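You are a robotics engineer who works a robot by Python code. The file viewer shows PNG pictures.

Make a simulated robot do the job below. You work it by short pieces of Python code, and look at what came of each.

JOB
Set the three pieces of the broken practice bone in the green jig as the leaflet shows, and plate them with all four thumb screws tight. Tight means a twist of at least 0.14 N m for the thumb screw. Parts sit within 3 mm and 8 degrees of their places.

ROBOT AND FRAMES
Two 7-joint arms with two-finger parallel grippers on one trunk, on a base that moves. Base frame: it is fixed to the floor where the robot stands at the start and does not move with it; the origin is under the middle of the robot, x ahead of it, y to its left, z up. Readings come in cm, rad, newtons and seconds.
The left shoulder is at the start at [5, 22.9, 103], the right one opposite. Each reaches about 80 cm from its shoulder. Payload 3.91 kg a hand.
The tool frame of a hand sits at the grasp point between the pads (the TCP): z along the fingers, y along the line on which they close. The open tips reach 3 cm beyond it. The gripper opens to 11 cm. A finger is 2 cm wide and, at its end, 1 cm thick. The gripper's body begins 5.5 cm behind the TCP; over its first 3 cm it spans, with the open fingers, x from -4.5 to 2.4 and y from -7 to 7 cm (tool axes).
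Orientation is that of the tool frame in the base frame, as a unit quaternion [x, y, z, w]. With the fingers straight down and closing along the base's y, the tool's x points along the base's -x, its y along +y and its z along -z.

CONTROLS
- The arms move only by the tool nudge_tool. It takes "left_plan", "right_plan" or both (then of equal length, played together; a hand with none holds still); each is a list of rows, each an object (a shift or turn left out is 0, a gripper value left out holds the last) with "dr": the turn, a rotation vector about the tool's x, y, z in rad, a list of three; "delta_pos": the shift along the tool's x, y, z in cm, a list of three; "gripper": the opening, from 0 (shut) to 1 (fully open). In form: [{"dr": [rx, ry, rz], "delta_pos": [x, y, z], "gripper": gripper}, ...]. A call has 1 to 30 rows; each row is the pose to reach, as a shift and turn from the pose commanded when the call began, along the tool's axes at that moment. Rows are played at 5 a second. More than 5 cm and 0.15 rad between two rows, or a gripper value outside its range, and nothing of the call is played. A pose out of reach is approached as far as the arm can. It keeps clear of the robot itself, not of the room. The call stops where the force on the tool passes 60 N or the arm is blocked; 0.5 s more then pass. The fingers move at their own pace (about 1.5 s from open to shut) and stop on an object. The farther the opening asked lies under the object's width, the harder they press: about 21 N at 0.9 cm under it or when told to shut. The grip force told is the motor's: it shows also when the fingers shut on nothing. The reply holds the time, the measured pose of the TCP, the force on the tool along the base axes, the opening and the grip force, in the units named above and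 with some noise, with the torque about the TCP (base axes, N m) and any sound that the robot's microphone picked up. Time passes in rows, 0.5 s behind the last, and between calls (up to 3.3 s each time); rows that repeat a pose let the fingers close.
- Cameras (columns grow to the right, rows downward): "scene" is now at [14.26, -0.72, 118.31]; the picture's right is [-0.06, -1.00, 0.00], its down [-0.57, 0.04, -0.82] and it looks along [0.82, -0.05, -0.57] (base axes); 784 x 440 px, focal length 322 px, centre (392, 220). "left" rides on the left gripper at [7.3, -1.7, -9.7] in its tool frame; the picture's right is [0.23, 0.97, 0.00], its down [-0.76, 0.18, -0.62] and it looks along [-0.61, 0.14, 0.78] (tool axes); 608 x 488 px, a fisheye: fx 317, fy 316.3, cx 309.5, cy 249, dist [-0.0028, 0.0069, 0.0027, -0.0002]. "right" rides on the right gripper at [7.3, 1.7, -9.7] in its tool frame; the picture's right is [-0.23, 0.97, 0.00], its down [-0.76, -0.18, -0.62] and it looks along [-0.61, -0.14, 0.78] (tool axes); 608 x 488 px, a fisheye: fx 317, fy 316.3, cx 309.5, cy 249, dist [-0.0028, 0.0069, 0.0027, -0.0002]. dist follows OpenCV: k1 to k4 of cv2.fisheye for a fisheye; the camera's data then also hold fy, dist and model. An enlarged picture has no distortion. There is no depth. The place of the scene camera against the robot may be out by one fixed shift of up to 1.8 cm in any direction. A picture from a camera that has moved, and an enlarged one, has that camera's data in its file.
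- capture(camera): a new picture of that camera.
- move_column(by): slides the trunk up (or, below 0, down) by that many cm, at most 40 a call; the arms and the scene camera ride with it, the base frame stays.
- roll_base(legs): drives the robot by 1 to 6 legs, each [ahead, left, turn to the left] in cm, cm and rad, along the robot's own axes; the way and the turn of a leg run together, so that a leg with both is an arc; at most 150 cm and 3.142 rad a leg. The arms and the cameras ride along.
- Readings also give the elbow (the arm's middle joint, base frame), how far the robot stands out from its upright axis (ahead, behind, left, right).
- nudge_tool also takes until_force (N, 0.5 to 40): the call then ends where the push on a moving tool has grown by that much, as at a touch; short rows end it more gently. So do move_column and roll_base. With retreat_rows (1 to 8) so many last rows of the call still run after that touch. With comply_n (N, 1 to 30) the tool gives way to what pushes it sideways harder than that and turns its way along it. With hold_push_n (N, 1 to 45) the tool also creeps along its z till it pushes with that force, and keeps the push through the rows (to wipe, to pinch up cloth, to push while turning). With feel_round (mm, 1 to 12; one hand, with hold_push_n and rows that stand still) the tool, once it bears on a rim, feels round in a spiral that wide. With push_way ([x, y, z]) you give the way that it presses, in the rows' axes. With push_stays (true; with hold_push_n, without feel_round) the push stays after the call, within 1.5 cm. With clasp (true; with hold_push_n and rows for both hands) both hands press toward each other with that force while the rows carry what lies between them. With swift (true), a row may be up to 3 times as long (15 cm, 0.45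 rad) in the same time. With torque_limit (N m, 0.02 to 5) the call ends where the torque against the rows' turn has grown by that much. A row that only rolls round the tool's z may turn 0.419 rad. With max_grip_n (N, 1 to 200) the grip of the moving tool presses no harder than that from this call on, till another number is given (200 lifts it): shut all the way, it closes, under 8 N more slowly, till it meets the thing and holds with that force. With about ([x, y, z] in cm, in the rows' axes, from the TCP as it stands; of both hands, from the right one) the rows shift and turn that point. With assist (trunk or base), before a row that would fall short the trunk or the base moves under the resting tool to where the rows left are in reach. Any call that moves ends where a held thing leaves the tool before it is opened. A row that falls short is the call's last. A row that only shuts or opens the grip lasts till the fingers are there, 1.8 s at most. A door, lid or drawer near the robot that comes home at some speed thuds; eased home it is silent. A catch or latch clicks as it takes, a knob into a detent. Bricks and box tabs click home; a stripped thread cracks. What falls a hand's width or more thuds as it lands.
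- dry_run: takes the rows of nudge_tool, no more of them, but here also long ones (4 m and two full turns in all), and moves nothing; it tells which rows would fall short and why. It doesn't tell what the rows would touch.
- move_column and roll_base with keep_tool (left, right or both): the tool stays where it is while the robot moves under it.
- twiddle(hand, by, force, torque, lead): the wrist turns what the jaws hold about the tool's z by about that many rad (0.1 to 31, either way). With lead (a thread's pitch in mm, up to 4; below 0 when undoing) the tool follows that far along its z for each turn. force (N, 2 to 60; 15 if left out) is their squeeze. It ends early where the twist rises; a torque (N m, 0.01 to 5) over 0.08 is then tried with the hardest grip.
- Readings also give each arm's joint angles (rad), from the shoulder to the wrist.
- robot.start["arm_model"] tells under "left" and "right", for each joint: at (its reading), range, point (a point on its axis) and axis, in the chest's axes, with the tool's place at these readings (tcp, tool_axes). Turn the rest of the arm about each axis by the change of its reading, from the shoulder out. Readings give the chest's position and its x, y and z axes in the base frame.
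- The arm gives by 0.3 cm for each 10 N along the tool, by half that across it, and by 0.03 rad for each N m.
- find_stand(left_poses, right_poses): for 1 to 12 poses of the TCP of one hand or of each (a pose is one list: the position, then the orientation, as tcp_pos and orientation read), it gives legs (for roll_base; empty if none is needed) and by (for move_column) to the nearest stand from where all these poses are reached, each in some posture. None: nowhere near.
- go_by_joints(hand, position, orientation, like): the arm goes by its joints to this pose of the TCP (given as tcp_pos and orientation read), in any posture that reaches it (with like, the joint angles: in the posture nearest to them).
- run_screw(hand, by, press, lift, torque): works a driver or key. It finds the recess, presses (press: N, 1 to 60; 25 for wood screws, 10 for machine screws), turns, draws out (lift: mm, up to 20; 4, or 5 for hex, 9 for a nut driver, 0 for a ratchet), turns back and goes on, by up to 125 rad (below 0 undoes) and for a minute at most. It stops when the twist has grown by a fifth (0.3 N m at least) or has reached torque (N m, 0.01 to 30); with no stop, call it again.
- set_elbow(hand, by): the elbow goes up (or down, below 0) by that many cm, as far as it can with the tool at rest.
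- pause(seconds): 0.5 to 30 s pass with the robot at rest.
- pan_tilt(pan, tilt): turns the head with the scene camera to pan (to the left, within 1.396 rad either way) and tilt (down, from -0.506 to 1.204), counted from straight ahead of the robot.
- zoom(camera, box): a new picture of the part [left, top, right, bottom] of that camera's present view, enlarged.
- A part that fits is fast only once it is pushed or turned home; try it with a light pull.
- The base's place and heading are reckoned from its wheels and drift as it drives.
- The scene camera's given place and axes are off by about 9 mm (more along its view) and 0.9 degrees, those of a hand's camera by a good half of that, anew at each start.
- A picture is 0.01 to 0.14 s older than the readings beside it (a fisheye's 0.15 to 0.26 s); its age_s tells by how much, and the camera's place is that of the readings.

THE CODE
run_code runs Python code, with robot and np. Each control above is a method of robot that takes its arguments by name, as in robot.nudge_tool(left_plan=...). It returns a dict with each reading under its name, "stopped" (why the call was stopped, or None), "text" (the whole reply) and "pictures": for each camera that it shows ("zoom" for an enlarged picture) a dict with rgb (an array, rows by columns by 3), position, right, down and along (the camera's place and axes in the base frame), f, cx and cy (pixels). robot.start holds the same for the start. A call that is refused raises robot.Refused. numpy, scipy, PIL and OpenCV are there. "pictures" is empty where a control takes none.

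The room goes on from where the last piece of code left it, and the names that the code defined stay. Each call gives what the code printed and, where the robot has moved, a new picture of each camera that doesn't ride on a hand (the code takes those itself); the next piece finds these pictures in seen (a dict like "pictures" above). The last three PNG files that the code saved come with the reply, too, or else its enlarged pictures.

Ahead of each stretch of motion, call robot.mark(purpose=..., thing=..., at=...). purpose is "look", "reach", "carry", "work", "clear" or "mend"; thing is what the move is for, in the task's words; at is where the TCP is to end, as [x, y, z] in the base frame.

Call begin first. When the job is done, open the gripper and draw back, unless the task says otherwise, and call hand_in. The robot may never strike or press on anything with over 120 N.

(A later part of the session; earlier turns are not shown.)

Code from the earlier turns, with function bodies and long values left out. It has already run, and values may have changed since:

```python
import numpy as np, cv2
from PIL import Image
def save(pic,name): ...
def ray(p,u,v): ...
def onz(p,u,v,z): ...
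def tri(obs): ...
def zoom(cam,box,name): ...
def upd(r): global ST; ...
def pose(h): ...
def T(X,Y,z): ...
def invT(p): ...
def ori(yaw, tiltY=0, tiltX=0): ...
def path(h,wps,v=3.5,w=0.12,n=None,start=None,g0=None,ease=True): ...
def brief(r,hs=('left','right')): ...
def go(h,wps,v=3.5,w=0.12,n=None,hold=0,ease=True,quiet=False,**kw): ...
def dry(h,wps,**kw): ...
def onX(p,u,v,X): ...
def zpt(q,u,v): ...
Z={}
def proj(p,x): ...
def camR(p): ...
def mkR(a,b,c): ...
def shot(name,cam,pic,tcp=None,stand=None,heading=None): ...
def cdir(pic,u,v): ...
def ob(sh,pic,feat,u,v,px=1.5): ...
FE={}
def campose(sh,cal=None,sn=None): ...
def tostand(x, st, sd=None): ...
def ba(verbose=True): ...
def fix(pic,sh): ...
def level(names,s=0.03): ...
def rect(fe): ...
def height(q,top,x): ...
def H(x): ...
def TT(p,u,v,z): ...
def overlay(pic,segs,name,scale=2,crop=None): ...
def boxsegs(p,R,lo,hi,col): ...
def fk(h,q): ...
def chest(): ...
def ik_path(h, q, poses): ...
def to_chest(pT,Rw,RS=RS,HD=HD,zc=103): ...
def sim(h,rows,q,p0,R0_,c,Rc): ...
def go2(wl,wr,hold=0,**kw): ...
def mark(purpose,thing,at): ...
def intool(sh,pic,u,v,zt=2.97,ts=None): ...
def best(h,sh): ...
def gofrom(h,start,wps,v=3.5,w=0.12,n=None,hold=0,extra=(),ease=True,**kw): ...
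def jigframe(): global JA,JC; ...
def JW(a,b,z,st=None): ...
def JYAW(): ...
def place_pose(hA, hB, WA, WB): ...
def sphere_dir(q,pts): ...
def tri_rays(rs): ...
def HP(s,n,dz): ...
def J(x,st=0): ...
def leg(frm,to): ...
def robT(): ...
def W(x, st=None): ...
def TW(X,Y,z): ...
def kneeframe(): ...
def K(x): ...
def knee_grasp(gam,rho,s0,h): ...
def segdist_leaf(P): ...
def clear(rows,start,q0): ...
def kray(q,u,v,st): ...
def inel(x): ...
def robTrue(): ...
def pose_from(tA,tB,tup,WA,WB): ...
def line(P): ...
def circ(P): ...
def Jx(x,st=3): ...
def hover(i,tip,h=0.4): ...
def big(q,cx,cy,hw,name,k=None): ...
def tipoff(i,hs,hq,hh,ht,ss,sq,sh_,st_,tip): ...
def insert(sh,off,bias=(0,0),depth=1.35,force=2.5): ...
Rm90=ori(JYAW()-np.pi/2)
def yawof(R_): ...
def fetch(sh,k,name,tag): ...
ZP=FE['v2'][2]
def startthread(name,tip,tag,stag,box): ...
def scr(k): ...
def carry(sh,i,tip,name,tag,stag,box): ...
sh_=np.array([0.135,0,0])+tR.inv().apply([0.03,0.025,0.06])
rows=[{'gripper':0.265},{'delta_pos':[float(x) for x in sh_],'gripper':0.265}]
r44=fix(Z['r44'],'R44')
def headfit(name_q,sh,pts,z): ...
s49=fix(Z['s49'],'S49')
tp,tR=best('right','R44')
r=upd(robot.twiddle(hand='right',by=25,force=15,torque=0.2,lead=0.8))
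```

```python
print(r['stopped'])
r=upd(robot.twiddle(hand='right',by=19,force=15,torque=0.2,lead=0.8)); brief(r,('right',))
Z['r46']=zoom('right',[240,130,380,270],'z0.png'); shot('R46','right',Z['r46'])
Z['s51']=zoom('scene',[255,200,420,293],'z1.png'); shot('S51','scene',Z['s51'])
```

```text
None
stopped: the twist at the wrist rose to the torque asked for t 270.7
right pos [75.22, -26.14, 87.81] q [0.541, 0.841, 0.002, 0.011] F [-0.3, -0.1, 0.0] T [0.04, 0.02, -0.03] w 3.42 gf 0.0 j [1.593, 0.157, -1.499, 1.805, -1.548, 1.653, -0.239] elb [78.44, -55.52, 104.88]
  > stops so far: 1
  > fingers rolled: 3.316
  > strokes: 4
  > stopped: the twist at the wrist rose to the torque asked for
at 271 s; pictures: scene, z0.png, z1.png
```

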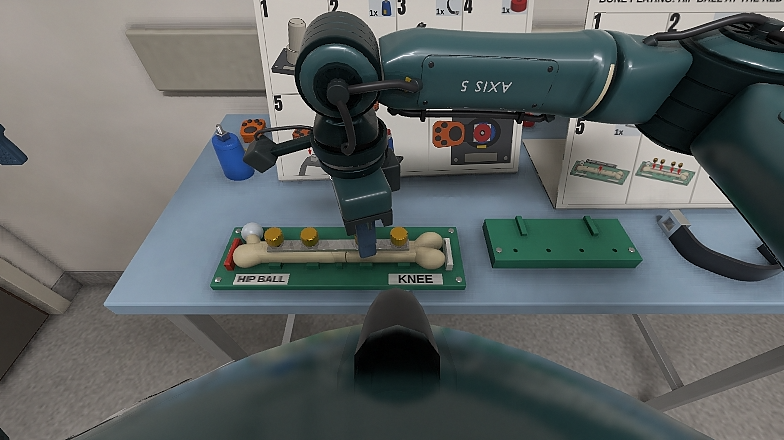

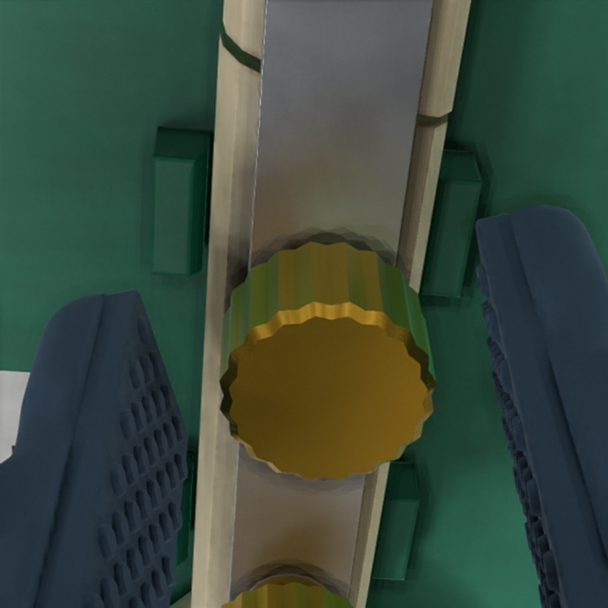

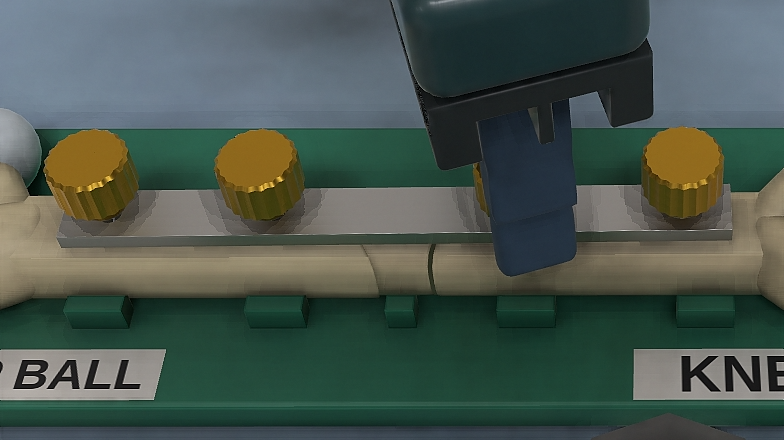

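```python
ob('S51',Z['s51'],'lab',167,349.5,0.7); ba(False); s51=fix(Z['s51'],'S51')
print('plate front edge',[J(onz(s51,u,v,ZP),3)[:2] for u,v in [(58,236),(733,231)]])
HZ=86.38
HEAD={k:onz(s51,u,v,HZ) for k,(u,v) in {1:(86.5,157),2:(256,156.5),4:(682.5,154.5)}.items()}; print({k:J(v,3) for k,v in HEAD.items()})
tp,tR=best('right','R46'); print('tool',J(tp,3),[intool('R46',Z['r46'],328,398,z) for z in (1.6,1.7,1.8)])
def hop(sh,xy,name,tag,stag,yaw=None):
    tp,tR=best('right',sh); R_=ori(yawof(tR) if yaw is None else yaw); pg=np.r_[xy[:2],HZ+1.72]
    mark('reach',name,pg); d=pg-tp; d[2]=0; u=d/np.linalg.norm(d)
    wps=[(np.r_[tp[:2],89.7],None,0.31),(np.r_[(tp+0.8*u)[:2],90.5],None,0.31),(np.r_[(pg-0.8*u)[:2],90.5],R_,0.31),(np.r_[pg[:2],89.7],R_,0.31),(pg,R_,0.29)]
    r=gofrom('right',(tp,tR),wps,v=1.3 if np.linalg.norm(d)<6 else 1.7,w=0.13,hold=2)
    Z[tag]=zoom('right',[240,130,380,270],'z0.png'); shot(tag.upper(),'right',Z[tag])
    Z[stag]=zoom('scene',[255,200,420,293],'z1.png'); shot(stag.upper(),'scene',Z[stag])
    tp,tR=best('right',tag.upper()); print(J(tp,3),tR.apply([0,0,1]).round(4)); q=fix(Z[tag],tag.upper()); print('axis px',[proj(q,tp+tR.apply([0,0,z])).round(1) for z in (tp[2]-HZ,)])
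hop('R46',HEAD[4]+JW(-0.06,0.04,0)-JW(0,0,0),'second thumb screw, outer knee hole','r47','s52')
```

```text
plate front edge [array([-1.42,  9.14]), array([-1.27, -9.27])]
{1: array([-0.43,  7.99, 86.38]), 2: array([-0.42,  3.47, 86.38]), 4: array([-0.37, -7.88, 86.38])}
tool [-0.55 -3.39 87.93] [array([0.07, 0.04, 1.6 ]), array([0.01, 0.03, 1.7 ]), array([-0.06,  0.02,  1.8 ])]
stopped: None t 272.8
right pos [75.79, -30.64, 88.31] q [0.543, 0.84, 0.002, 0.0] F [-0.6, -0.9, -0.5] T [0.01, -0.01, -0.05] w 3.15 gf 0.0 j [1.581, 0.311, -1.475, 1.918, -1.531, 1.658, -0.272] elb [78.07, -60.48, 104.34]
  > right joints allow a turn about the tool's z of: [3.316, -2.618]
  > stops so far: 1
[-0.47 -7.91 88.3 ] [ 0.0028  0.0018 -1.    ]
axis px [array([324.9, 387.4])]
at 273 s; pictures: scene, z0.png, z1.png
```

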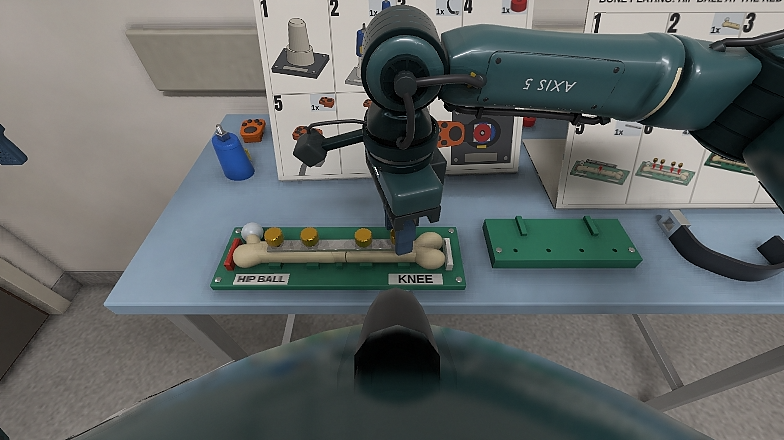

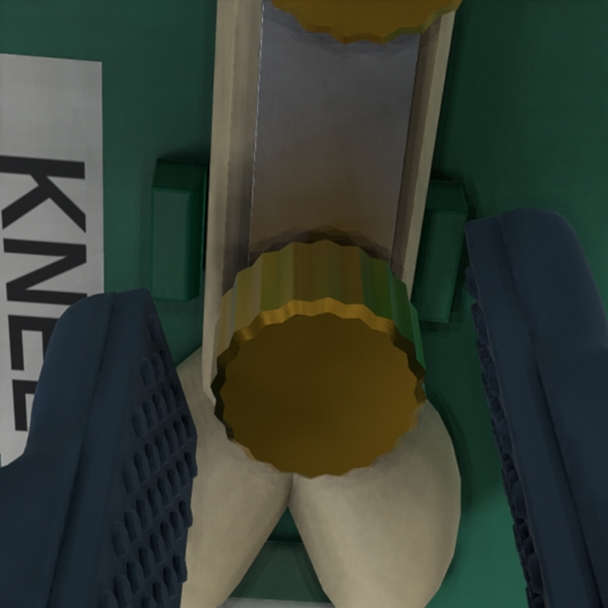

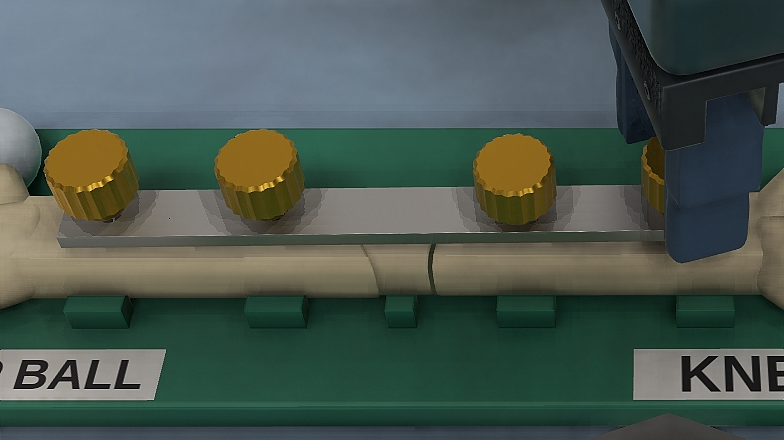

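```python
def tighten(name,tag,stag):
    mark('work',name+': tighten',pose('right')[0])
    for k in range(2):
        r=upd(robot.twiddle(hand='right',by=28 if k==0 else 12,force=15,torque=0.2,lead=0.8)); brief(r,('right',))
        if r['stopped']: break
    Z[tag]=zoom('right',[240,130,380,270],'z0.png'); shot(tag.upper(),'right',Z[tag])
    Z[stag]=zoom('scene',[255,200,420,293],'z1.png'); shot(stag.upper(),'scene',Z[stag])
tighten('second thumb screw','r48','s53')
```

```text
stopped: None t 337.9
right pos [75.74, -30.69, 87.93] q [0.881, -0.473, -0.009, 0.0] F [-0.5, 0.5, 0.5] T [-0.01, -0.02, 0.02] w 3.27 gf 0.0 j [1.508, 0.311, -1.41, 1.915, -1.567, 1.714, 2.695] elb [78.42, -60.35, 102.33]
  > stops so far: 1
  > fingers rolled: 21.817
  > strokes: 8
stopped: the twist at the wrist rose to the torque asked for t 370.2
right pos [75.73, -30.66, 87.9] q [0.687, 0.727, -0.003, -0.003] F [0.1, 0.5, -0.6] T [0.0, -0.02, -0.02] w 3.39 gf 0.0 j [1.501, 0.304, -1.403, 1.913, -1.578, 1.728, 0.087] elb [78.16, -60.14, 102.45]
  > stops so far: 1
  > fingers rolled: 3.595
  > strokes: 4
  > stopped: the twist at the wrist rose to the torque asked for
at 370 s; pictures: scene, z0.png, z1.png
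```

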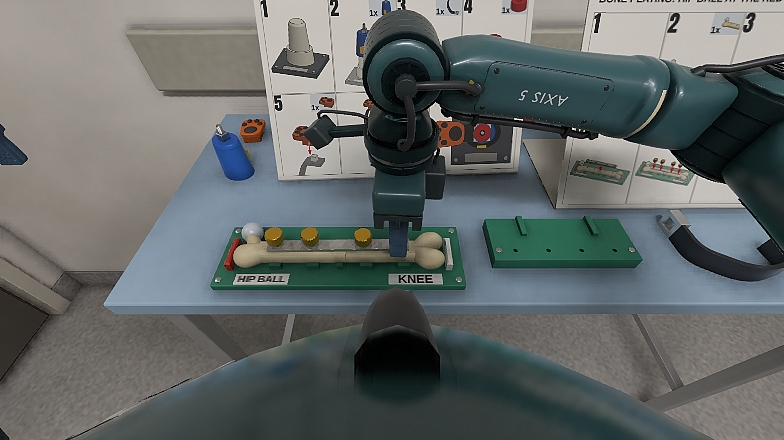

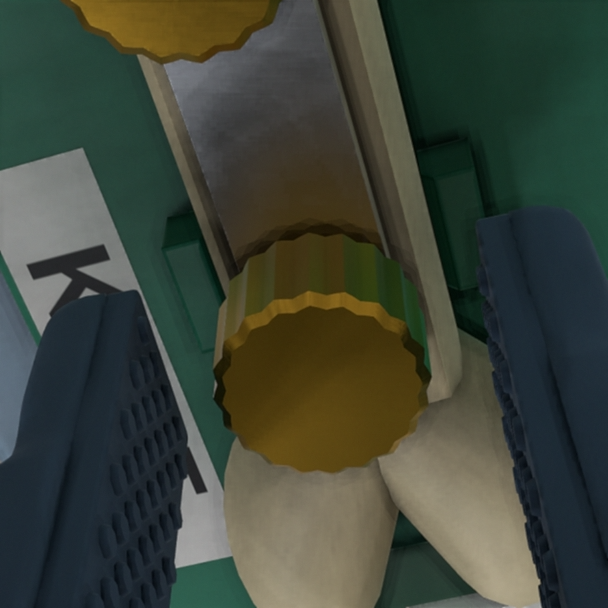

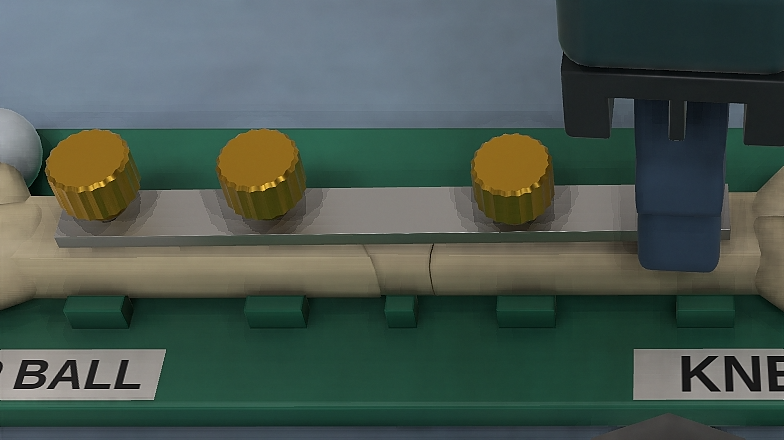

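```python
ob('S53',Z['s53'],'lab',167,349.5,0.7); ba(False); s53=fix(Z['s53'],'S53'); HZ=86.42
HEAD={k:onz(s53,u,v,HZ) for k,(u,v) in {1:(88.5,157),2:(258.5,156.5)}.items()}; print({k:J(v,3) for k,v in HEAD.items()})
print('plate front edge',[J(onz(s53,u,v,ZP),3)[:2] for u,v in [(55.5,236.5),(731,229.5)]])
hop('R48',HEAD[2]+JW(-0.03,0.0,0)-JW(0,0,0),'third thumb screw, inner hip hole','r49','s54')
```

```text
{1: array([-0.46,  7.92, 86.42]), 2: array([-0.45,  3.39, 86.42])}
plate front edge [array([-1.43,  9.21]), array([-1.22, -9.21])]
stopped: None t 372.9
right pos [74.48, -19.31, 88.01] q [0.687, 0.727, 0.002, -0.002] F [0.4, 0.3, 0.3] T [0.02, -0.01, -0.02] w 3.17 gf 0.2 j [1.587, -0.054, -1.48, 1.58, -1.552, 1.655, 0.119] elb [77.53, -49.1, 104.48]
  > right joints allow a turn about the tool's z of: [2.967, -2.967]
  > stops so far: 1
[-0.47  3.51 88.1 ] [-0.0028  0.0057 -1.    ]
axis px [array([325.3, 400.3])]
at 373 s; pictures: scene, z0.png, z1.png
```

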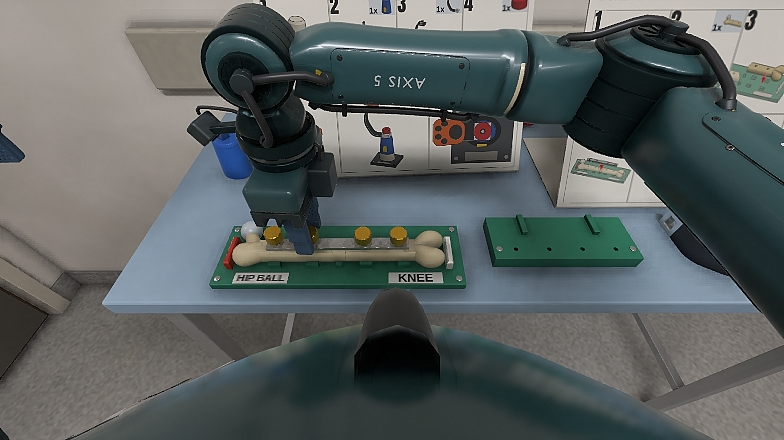

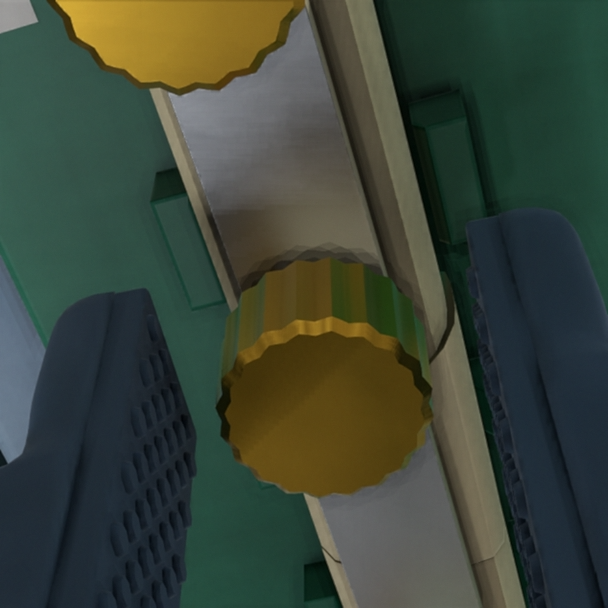

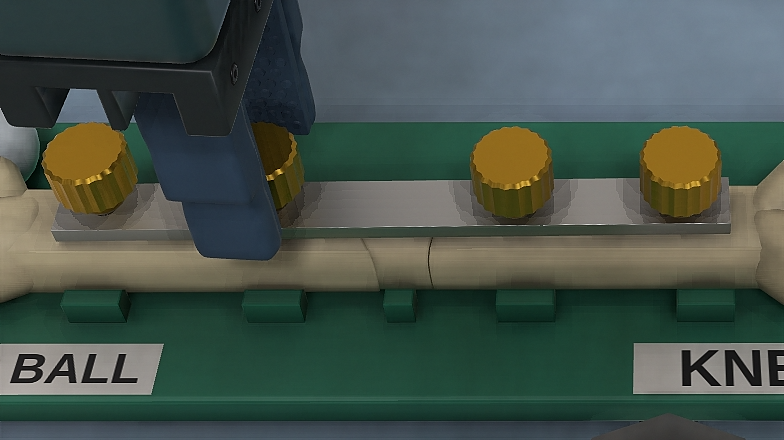

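```python
print(intool('R49',Z['r49'],326,414,1.68))
r=upd(robot.nudge_tool(right_plan=[{'delta_pos':[-0.13,0,0]}]))
tighten('third thumb screw','r50','s55')
```

```text
[-0.16 -0.03  1.68]
stopped: None t 439.4
right pos [74.48, -19.45, 87.72] q [0.875, -0.484, 0.006, -0.001] F [0.0, -0.4, 0.8] T [-0.02, 0.01, 0.0] w 3.28 gf 0.1 j [1.712, -0.054, -1.607, 1.585, -1.44, 1.531, 2.756] elb [77.36, -49.3, 107.89]
  > stops so far: 1
  > fingers rolled: 21.468
  > strokes: 8
stopped: it turns too hard, or the strokes slip, at about 0.18 N m t 462.2
right pos [74.47, -19.41, 87.72] q [0.992, -0.124, 0.004, 0.0] F [-0.9, -0.2, -0.7] T [0.03, 0.0, 0.01] w 3.37 gf 0.1 j [1.698, -0.054, -1.593, 1.583, -1.452, 1.545, 1.993] elb [77.44, -49.44, 107.35]
  > stops so far: 1
  > fingers rolled: 2.269
  > strokes: 3
  > stopped: it turns too hard, or the strokes slip, at about 0.18 N m
at 462 s; pictures: scene, z0.png, z1.png
```

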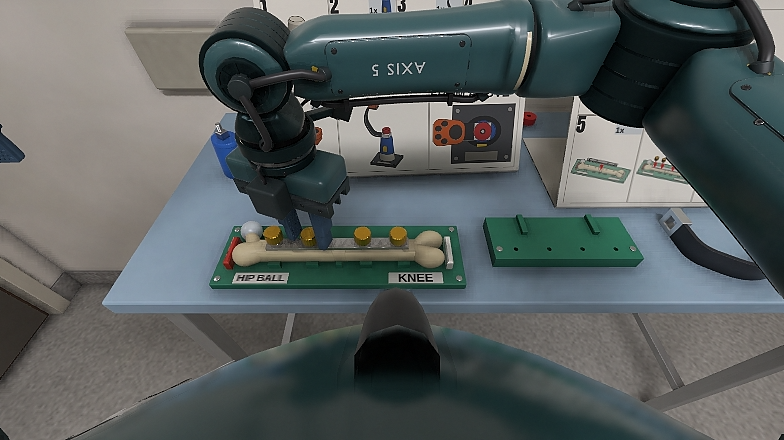

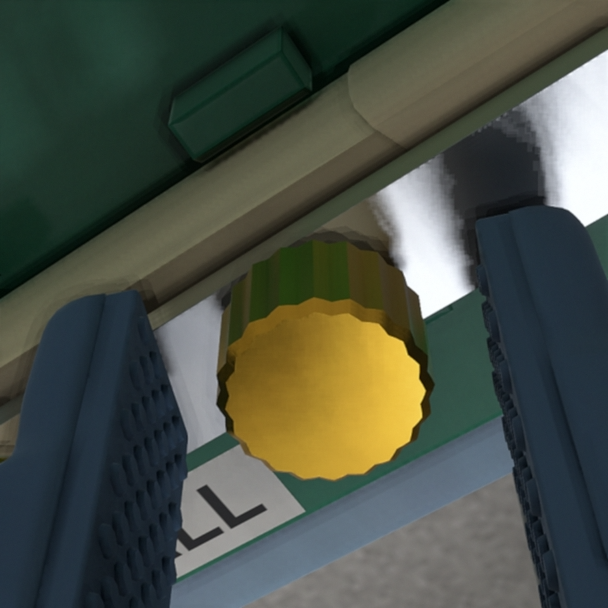

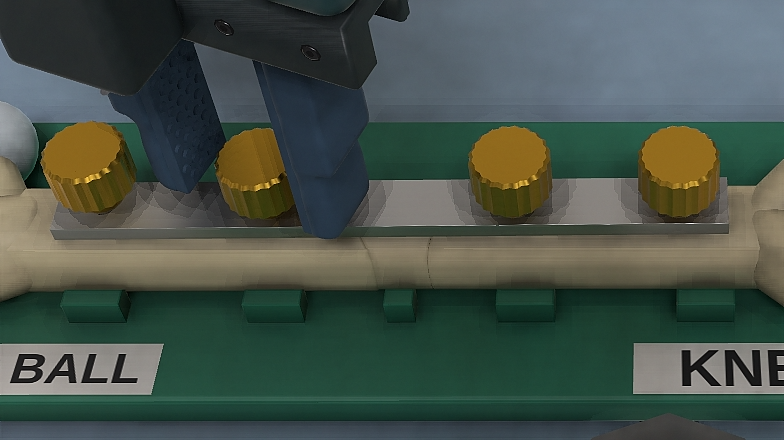

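```python
rows=[{'gripper':0.0},{'gripper':0.0}]
r=upd(robot.nudge_tool(right_plan=rows)); brief(r,('right',))
rows=[{'dr':[0,0,float(a)]} for a in np.arange(0.025,0.41,0.025)]
r=upd(robot.nudge_tool(right_plan=rows,torque_limit=0.2)); brief(r,('right',))
Z['s56']=zoom('scene',[255,200,420,293],'z1.png'); shot('S56','scene',Z['s56'])
```

```text
stopped: None t 463.2
right pos [74.47, -19.41, 87.72] q [0.992, -0.125, 0.004, 0.0] F [0.4, -0.4, 0.8] T [0.0, 0.0, -0.01] w 2.08 gf 21.1 j [1.698, -0.054, -1.593, 1.583, -1.452, 1.545, 1.995] elb [77.44, -49.44, 107.35]
  > right joints allow a turn about the tool's z of: [1.047, -4.887]
  > stops so far: 1
stopped: stopped in row 3 (right hand): the torque grew by the amount asked; the commanded pose is now the measured one t 464.2
right pos [74.46, -19.41, 87.72] q [0.99, -0.14, 0.004, 0.001] F [-1.1, 0.5, -0.4] T [-0.01, -0.02, -0.09] w 2.08 gf 20.4 j [1.7, -0.054, -1.593, 1.583, -1.45, 1.543, 2.026] elb [77.44, -49.44, 107.35]
  > right joints allow a turn about the tool's z of: [1.396, -4.887]
  > stops so far: 1
  > stopped in row 3 (right hand): the torque grew by the amount asked; the commanded pose is now the measured one
at 464 s; pictures: scene, z1.png
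```

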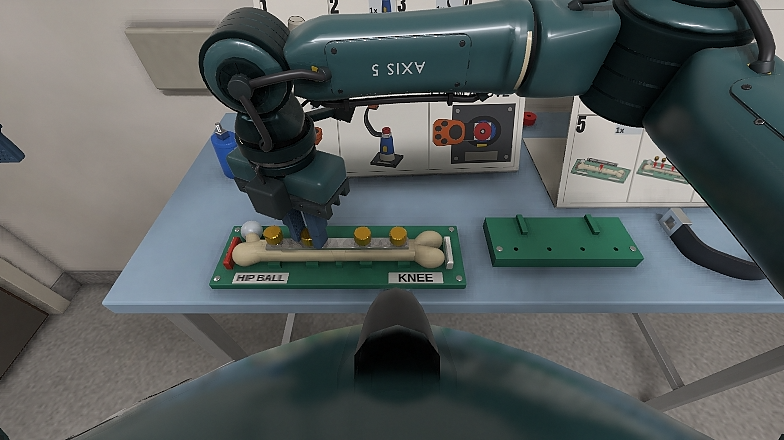

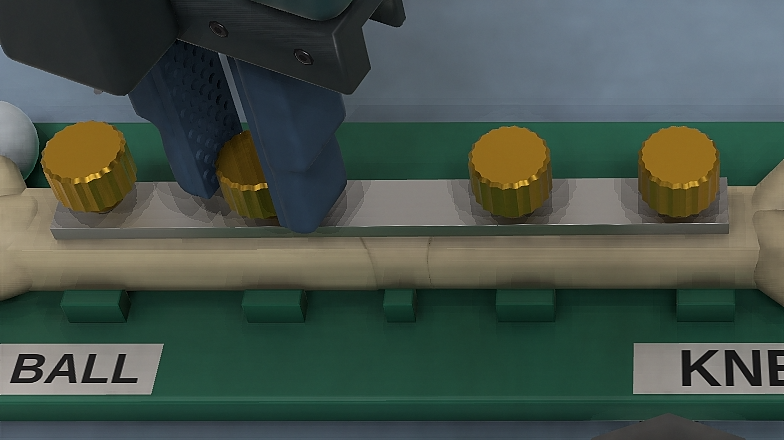

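```python
ob('S56',Z['s56'],'lab',164,344,0.7); ba(False); s56=fix(Z['s56'],'S56')
h1=onz(s56,83.5,149,86.42); print(J(h1,3))
Z['r51']=zoom('right',[240,130,380,270],'z0.png'); shot('R51','right',Z['r51'])
tp,tR=best('right','R51'); pg=np.r_[(h1+JW(-0.03,-0.06,0)-JW(0,0,0))[:2],88.14]; y1=JYAW()-np.pi/2; y0=y1+((yawof(tR)-y1+np.pi)%(2*np.pi)-np.pi); print(y0,y1)
mark('reach','first thumb screw, outer hip hole',pg); u=(pg-tp); u[2]=0; u/=np.linalg.norm(u)
wps=[(np.r_[tp[:2],89.7],ori(y0+0.15*(y1-y0)),0.3),(np.r_[(tp+0.8*u)[:2],90.6],ori(y0+0.3*(y1-y0)),0.3),(np.r_[(pg-0.8*u)[:2],90.6],ori(y0+0.75*(y1-y0)),0.3),(np.r_[pg[:2],89.7],ori(y0+0.9*(y1-y0)),0.3),(pg,Rm90,0.29)]
rows=[{'gripper':0.28}]+path('right',wps,v=1.4,w=0.14,start=(tp,tR),g0=0.28); rows+=[rows[-1]]*2
r=upd(robot.nudge_tool(right_plan=rows)); brief(r,('right',))
Z['r52']=zoom('right',[240,130,380,270],'z0.png'); shot('R52','right',Z['r52'])
Z['s57']=zoom('scene',[215,200,420,315],'z1.png'); shot('S57','scene',Z['s57'])
tp,tR=best('right','R52'); print(J(tp,3),tR.apply([0,0,1]).round(4)); q=fix(Z['r52'],'R52'); print('axis px',proj(q,tp+tR.apply([0,0,tp[2]-86.42])).round(1))
```

```text
[-0.42  7.97 86.42]
-3.4247311920562717 -1.45402976653542
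stopped: None t 468.5
right pos [73.95, -14.92, 88.07] q [0.661, 0.751, 0.002, 0.002] F [-0.2, 0.1, 0.1] T [0.02, -0.01, -0.01] w 3.27 gf 0.0 j [1.649, -0.204, -1.536, 1.398, -1.504, 1.604, 0.019] elb [76.33, -44.93, 106.13]
  > right joints allow a turn about the tool's z of: [2.967, -2.967]
  > stops so far: 1
[-0.43  7.95 88.21] [ 0.0048 -0.0011 -1.    ]
axis px [325.1 394.1]
at 469 s; pictures: scene, z0.png, z1.png
```

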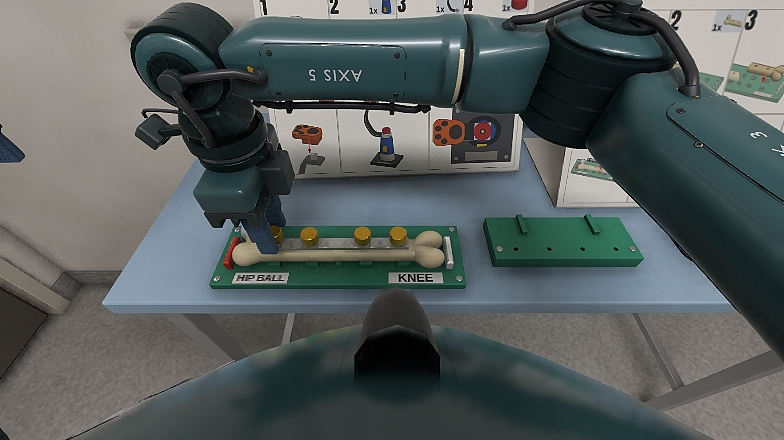

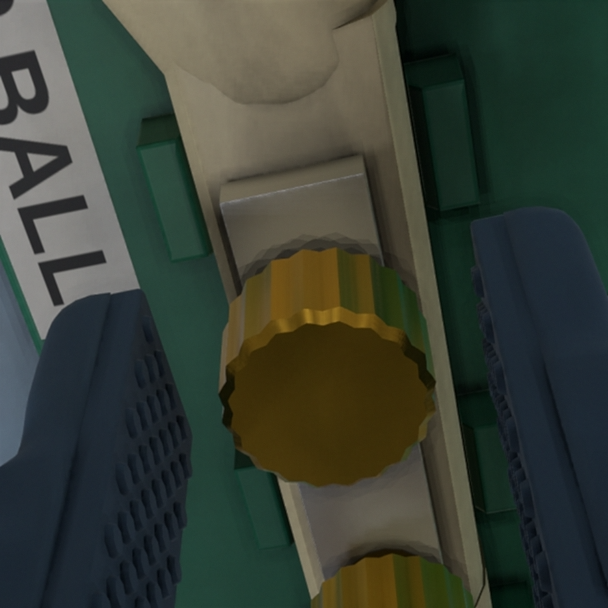

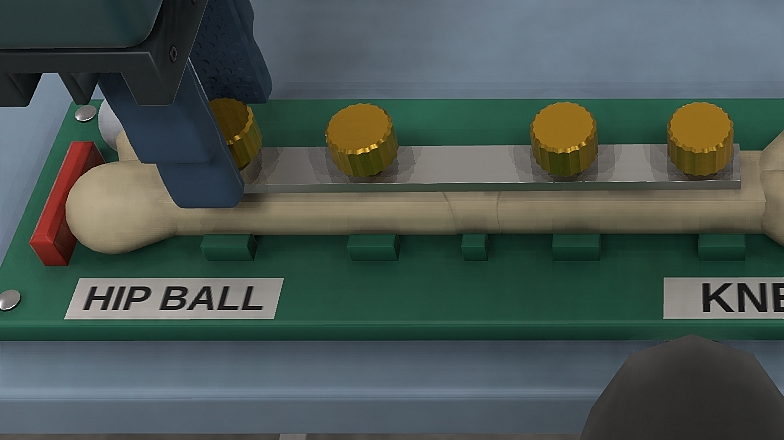

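```python
tighten('first thumb screw','r53','s58')
```

```text
stopped: None t 532.9
right pos [73.91, -15.02, 88.05] q [0.895, -0.446, -0.005, 0.005] F [-0.4, 0.0, -0.3] T [-0.01, -0.02, 0.01] w 3.33 gf 0.0 j [1.792, -0.204, -1.684, 1.395, -1.316, 1.457, 2.608] elb [75.64, -44.68, 109.97]
  > stops so far: 1
  > fingers rolled: 21.468
  > strokes: 8
stopped: it turns too hard, or the strokes slip, at about 0.19 N m t 554.2
right pos [73.89, -14.97, 88.04] q [0.993, -0.116, -0.006, 0.0] F [0.6, -0.7, -0.6] T [-0.02, 0.0, 0.01] w 3.36 gf 0.0 j [1.763, -0.201, -1.655, 1.396, -1.351, 1.482, 1.923] elb [75.75, -45.21, 109.09]
  > stops so far: 1
  > fingers rolled: 2.443
  > strokes: 3
  > stopped: it turns too hard, or the strokes slip, at about 0.19 N m
at 554 s; pictures: scene, z0.png, z1.png
```

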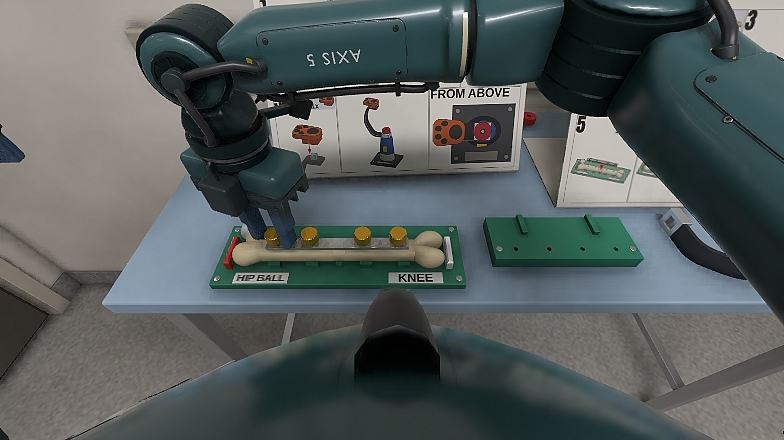

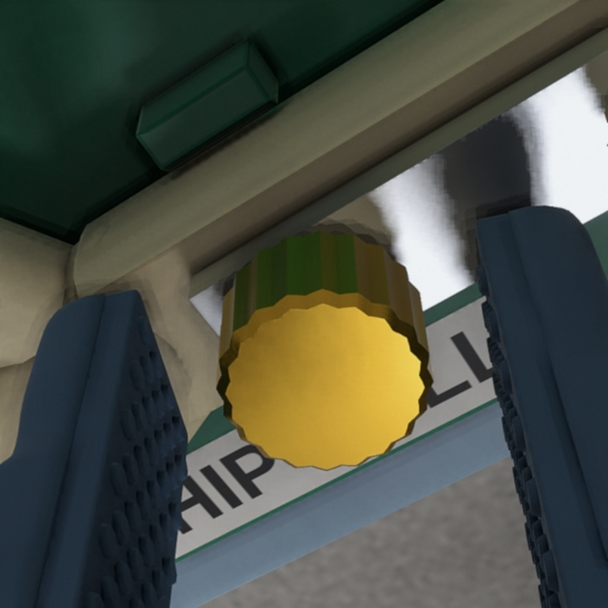

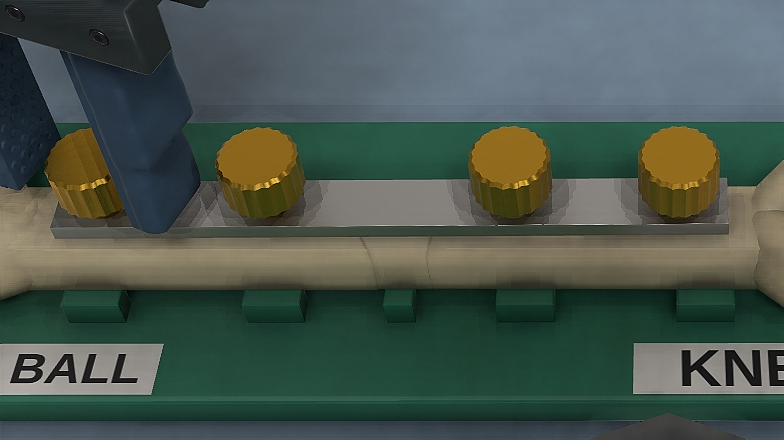

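```python
def lasttwist():
    q0=pose('right')[1]
    r=upd(robot.nudge_tool(right_plan=[{'gripper':0.0},{'gripper':0.0}]))
    rows=[{'dr':[0,0,float(a)]} for a in np.arange(0.025,0.41,0.025)]
    r=upd(robot.nudge_tool(right_plan=rows,torque_limit=0.2)); brief(r,('right',)); print('turned',(q0.inv()*pose('right')[1]).as_rotvec().round(3)); return r
lasttwist()
Z['s59']=zoom('scene',[255,200,420,293],'z1.png'); shot('S59','scene',Z['s59'])
Z['r54']=zoom('right',[240,130,380,270],'z0.png'); shot('R54','right',Z['r54'])
```

```text
stopped: None t 561.2
right pos [73.86, -14.89, 87.87] q [0.951, -0.309, -0.006, 0.003] F [-3.7, -0.8, 0.5] T [-0.05, 0.03, 0.05] w 2.08 gf 21.3 j [1.784, -0.206, -1.677, 1.391, -1.323, 1.463, 2.309] elb [75.89, -44.92, 109.64]
  > right joints allow a turn about the tool's z of: [0.698, -5.236]
  > stops so far: 1
turned [-0.004  0.     0.396]
at 561 s; pictures: scene, z1.png, z0.png
```

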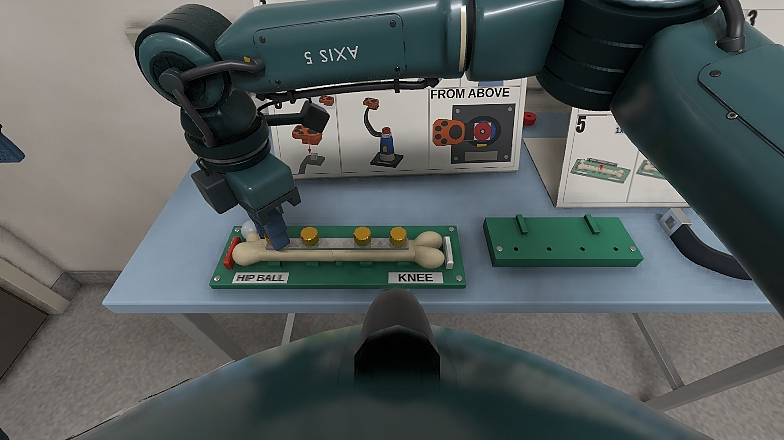

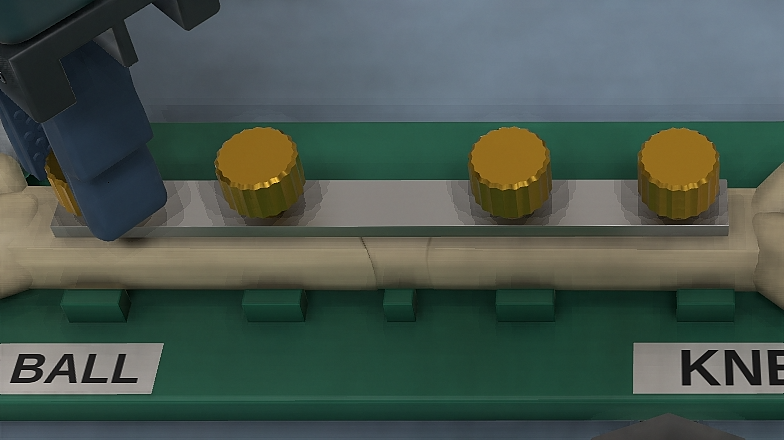

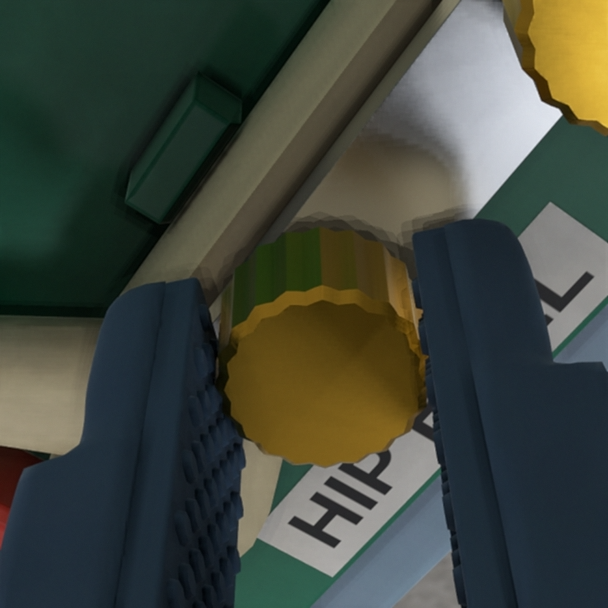

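```python
def flutes(pic,sh,c_px,zt,name=None):
    q=fix(pic,sh); tp,tR=best('right',sh); c=intool(sh,pic,*c_px,zt); cw=tp+tR.apply(c)
    th=np.linspace(0,2*np.pi,720,endpoint=False); rr=np.linspace(0.75,1.2,60); img=pic['rgb'].astype(np.float32)
    P=cw[None,None]+np.stack([np.cos(th)[None]*rr[:,None],np.sin(th)[None]*rr[:,None],np.zeros((60,720))],-1)
    d=P-q['position']; u=q['f']*(d@q['right'])/(d@q['along'])+q['cx']-0.5; v=q['f']*(d@q['down'])/(d@q['along'])+q['cy']-0.5
    return cv2.remap(img,u.astype(np.float32),v.astype(np.float32),cv2.INTER_LINEAR).astype(np.uint8)
A=flutes(Z['r53'],'R53',(326,386),1.9); B=flutes(Z['r54'],'R54',(322.5,383),1.9)
im=np.vstack([A,np.zeros((4,720,3),np.uint8),B]); Image.fromarray(im).resize((1440,496),Image.BICUBIC).save('z0.png')
print(yawof(best('right','R53')[1]),yawof(best('right','R54')[1]))
```

```text
2.907779460504712 2.5140989813270673
at 561 s; pictures: z0.png
```

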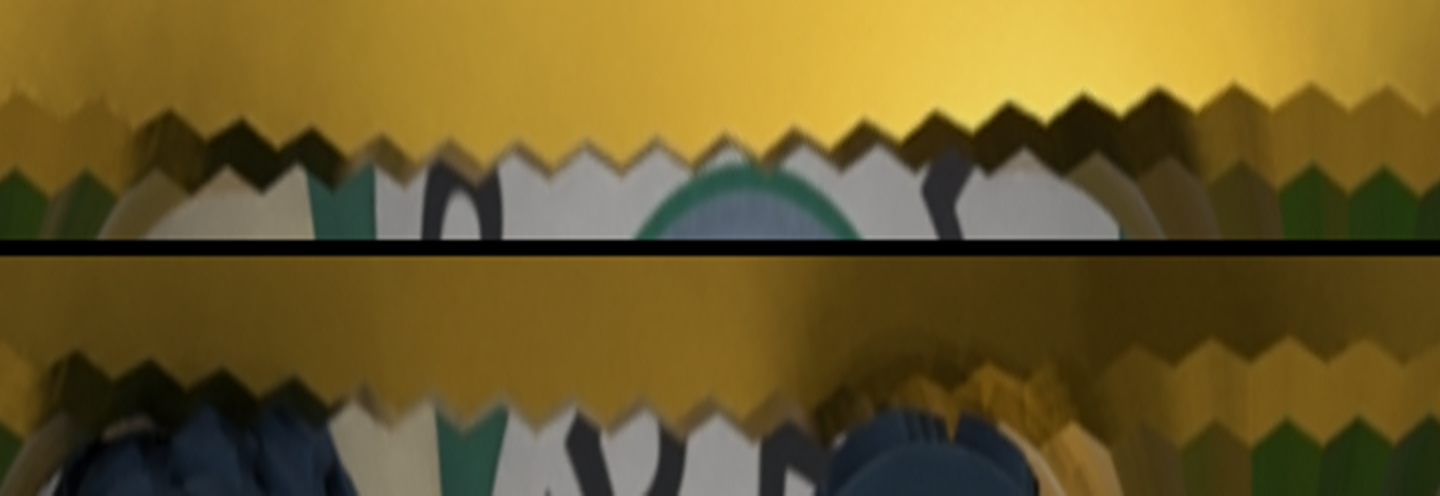

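```python
q0=pose('right')[1]; dx=tR.inv().apply([-0.04,-0.01,0])
rows=[{'dr':[0,0,float(a)],'delta_pos':[float(x) for x in best('right','R54')[1].inv().apply([-0.04,-0.01,0])]} for a in np.linspace(0,0.47,16)[1:]]
r=upd(robot.nudge_tool(right_plan=rows,torque_limit=0.2)); brief(r,('right',)); print('turned',(q0.inv()*pose('right')[1]).as_rotvec().round(3))
Z['r55']=zoom('right',[240,130,380,270],'z1.png'); shot('R55','right',Z['r55'])
C=flutes(Z['r55'],'R55',(322.5,383),1.9)
im=np.vstack([B,np.zeros((4,720,3),np.uint8),C]); Image.fromarray(im).resize((1440,496),Image.BICUBIC).save('z0.png')
```

```text
stopped: None t 567.0
right pos [73.85, -14.9, 87.88] q [0.853, -0.521, -0.005, 0.002] F [0.9, 0.7, -0.2] T [0.08, -0.07, 0.2] w 2.08 gf 21.0 j [1.815, -0.208, -1.705, 1.398, -1.293, 1.431, 2.775] elb [75.44, -44.71, 110.65]
  > right joints allow a turn about the tool's z of: [0.175, -5.76]
  > stops so far: 1
turned [ 0.005 -0.001  0.468]
at 567 s; pictures: scene, z1.png, z0.png
```

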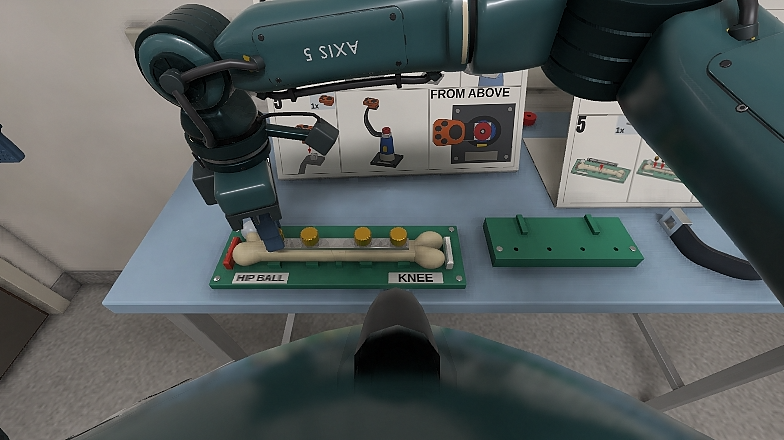

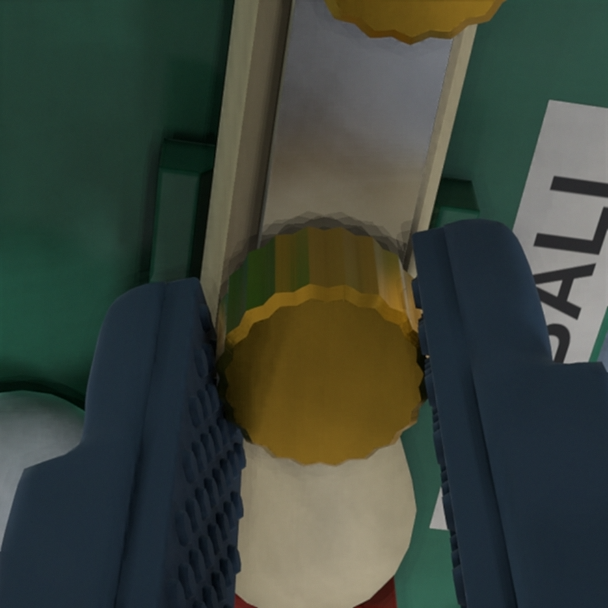

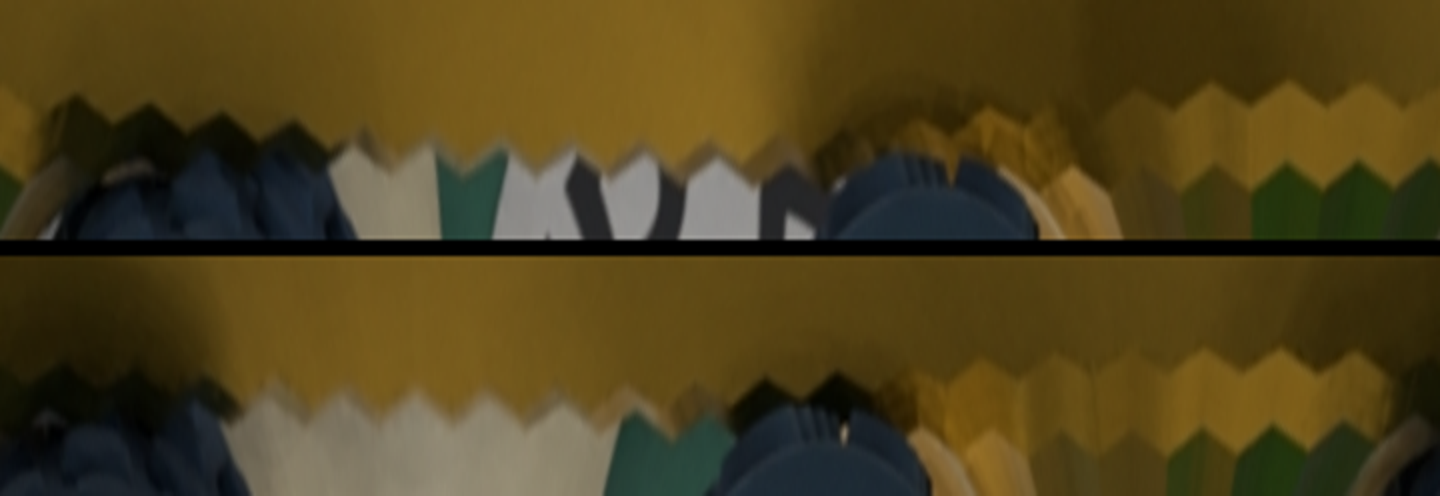

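```python
Z['s60']=zoom('scene',[255,200,420,293],'z1.png'); shot('S60','scene',Z['s60'])
ob('S59',Z['s59'],'lab',163.5,343.5,0.7); ba(False); s59=fix(Z['s59'],'S59'); HZ=86.12
HEAD={k:onz(s59,u,v,HZ) for k,(u,v) in {2:(256,155),3:(509,156),4:(678,156.5)}.items()}; print({k:J(v,3) for k,v in HEAD.items()})
def hop2(sh,xy,name,tag,yaw):
    tp,tR=best('right',sh); pg=np.r_[xy[:2],HZ+1.68]; y1=yaw; y0=y1-((y1-yawof(tR)+0.5)%(2*np.pi)-0.5)
    mark('reach',name,pg); u=(pg-tp); u[2]=0; u/=np.linalg.norm(u); f=lambda t: ori(y0+t*(y1-y0))
    wps=[(np.r_[tp[:2],89.4],f(.15),0.29),(np.r_[(tp+0.8*u)[:2],90.2],f(.3),0.29),(np.r_[(pg-0.8*u)[:2],90.2],f(.75),0.29),(np.r_[pg[:2],89.4],f(.9),0.29),(pg,f(1),0.28)]
    rows=[{'gripper':0.28}]+path('right',wps,v=1.4,w=0.14,start=(tp,tR),g0=0.28); rows+=[rows[-1]]*2
    r=upd(robot.nudge_tool(right_plan=rows)); brief(r,('right',))
    Z[tag]=zoom('right',[240,130,380,270],'z0.png'); shot(tag.upper(),'right',Z[tag])
    tp,tR=best('right',tag.upper()); print(J(tp,3),tR.apply([0,0,1]).round(4)); q=fix(Z[tag],tag.upper()); print('axis px',proj(q,tp+tR.apply([0,0,tp[2]-HZ])).round(1))
hop2('R55',HEAD[2],'third thumb screw, inner hip hole','r56',JYAW()-np.pi/2-0.6)
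```

```text
{2: array([-0.4 ,  3.45, 86.12]), 3: array([-0.45, -3.29, 86.12]), 4: array([-0.47, -7.78, 86.12])}
stopped: None t 571.7
right pos [74.51, -19.31, 87.76] q [0.858, 0.513, 0.0, -0.001] F [1.2, 0.2, -0.5] T [0.01, 0.02, 0.03] w 3.08 gf 0.0 j [1.703, -0.052, -1.6, 1.574, -1.436, 1.531, 0.653] elb [77.19, -48.89, 107.82]
  > right joints allow a turn about the tool's z of: [2.793, -3.665]
  > stops so far: 1
[-0.36  3.45 87.82] [-0.0013  0.0011 -1.    ]
axis px [325.3 399.2]
at 572 s; pictures: scene, z1.png, z0.png
```

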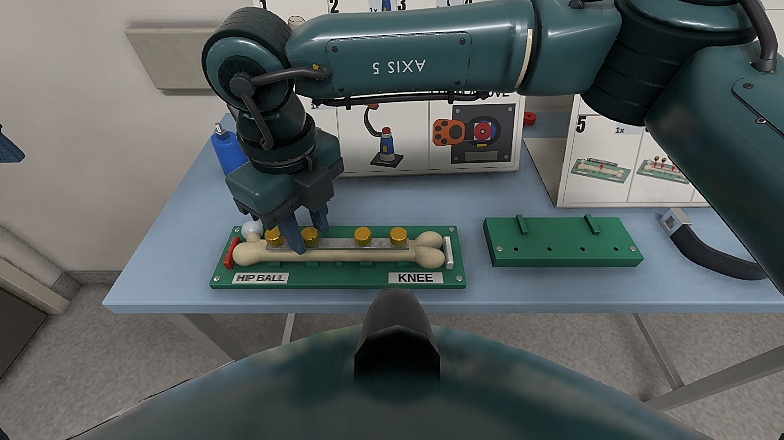

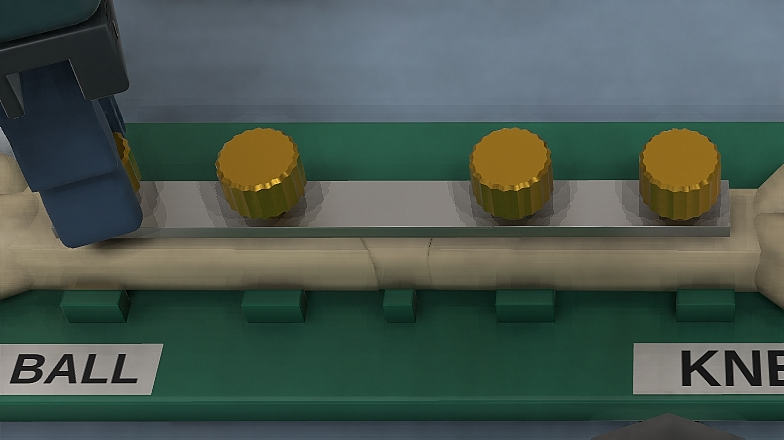

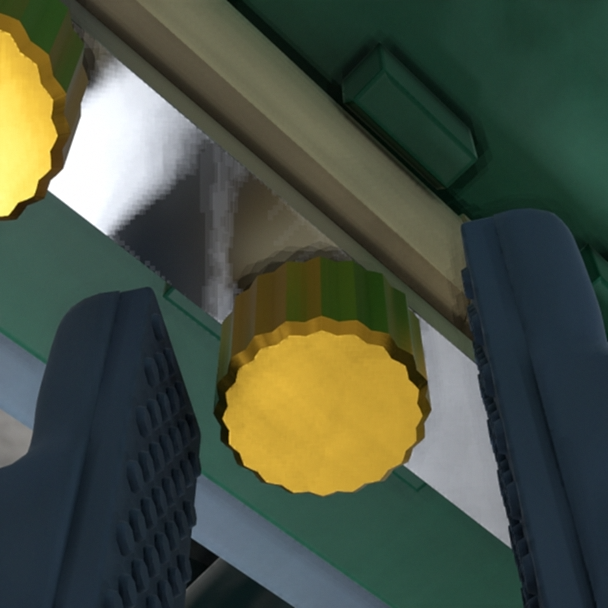

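```python
def probe(sh,pic,px,name,ang=0.09):
    tp,tR=best('right',sh); c=intool(sh,pic,*px,tp[2]-HZ); print('offset',c); d=[float(c[0]),float(c[1]),0.0]
    mark('work',name+': check that it is tight',tp)
    r=upd(robot.nudge_tool(right_plan=[{'delta_pos':d},{'delta_pos':d,'gripper':0.0},{'delta_pos':d,'gripper':0.0}])); print('gripped',r['right_wrist_force'],r['right_torque'],r['right_width'])
    return twist(ang)
def twist(ang,n=None,**kw):
    n=n or max(3,int(round(ang/0.03))); rows=[{'dr':[0,0,float(a)]} for a in np.linspace(0,ang,n+1)[1:]]
    q0=pose('right')[1]; r=upd(robot.nudge_tool(right_plan=rows,**kw)); print(r['stopped'],'F',r['right_wrist_force'],'T',r['right_torque'],'turned',(q0.inv()*pose('right')[1]).as_rotvec().round(3),[l for l in r['text'].split('\n') if 'heard' in l]); return r
r=probe('R56',Z['r56'],(323,413),'third thumb screw')
```

```text
offset [-0.16 -0.06  1.7 ]
gripped [-0.7, -0.9, -0.7] [0.02, 0.0, 0.04] 2.07
None F [1.2, 0.4, 0.0] T [0.0, -0.04, 0.2] turned [-0.     0.     0.086] []
at 573 s; pictures: scene
```

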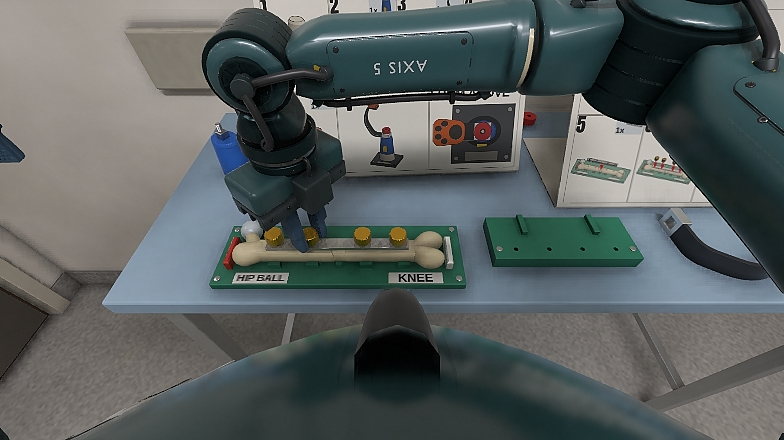

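```python
Z['r57']=zoom('right',[240,130,380,270],'z1.png'); shot('R57','right',Z['r57'])
hop2('R57',HEAD[3]+JW(-0.08,-0.06,0)-JW(0,0,0),'fourth thumb screw, inner knee hole','r58',yawof(pose('right')[1]))
```

```text
stopped: None t 576.4
right pos [75.21, -26.15, 87.81] q [0.879, 0.476, -0.003, 0.003] F [-0.3, 0.6, -0.6] T [0.02, -0.02, 0.0] w 3.19 gf 0.0 j [1.707, 0.162, -1.6, 1.791, -1.436, 1.539, 0.74] elb [77.95, -55.92, 107.75]
  > right joints allow a turn about the tool's z of: [2.269, -3.665]
  > stops so far: 1
[-0.51 -3.37 87.93] [-0.0036 -0.007  -1.    ]
axis px [325.1 392.9]
at 576 s; pictures: scene, z1.png, z0.png
```

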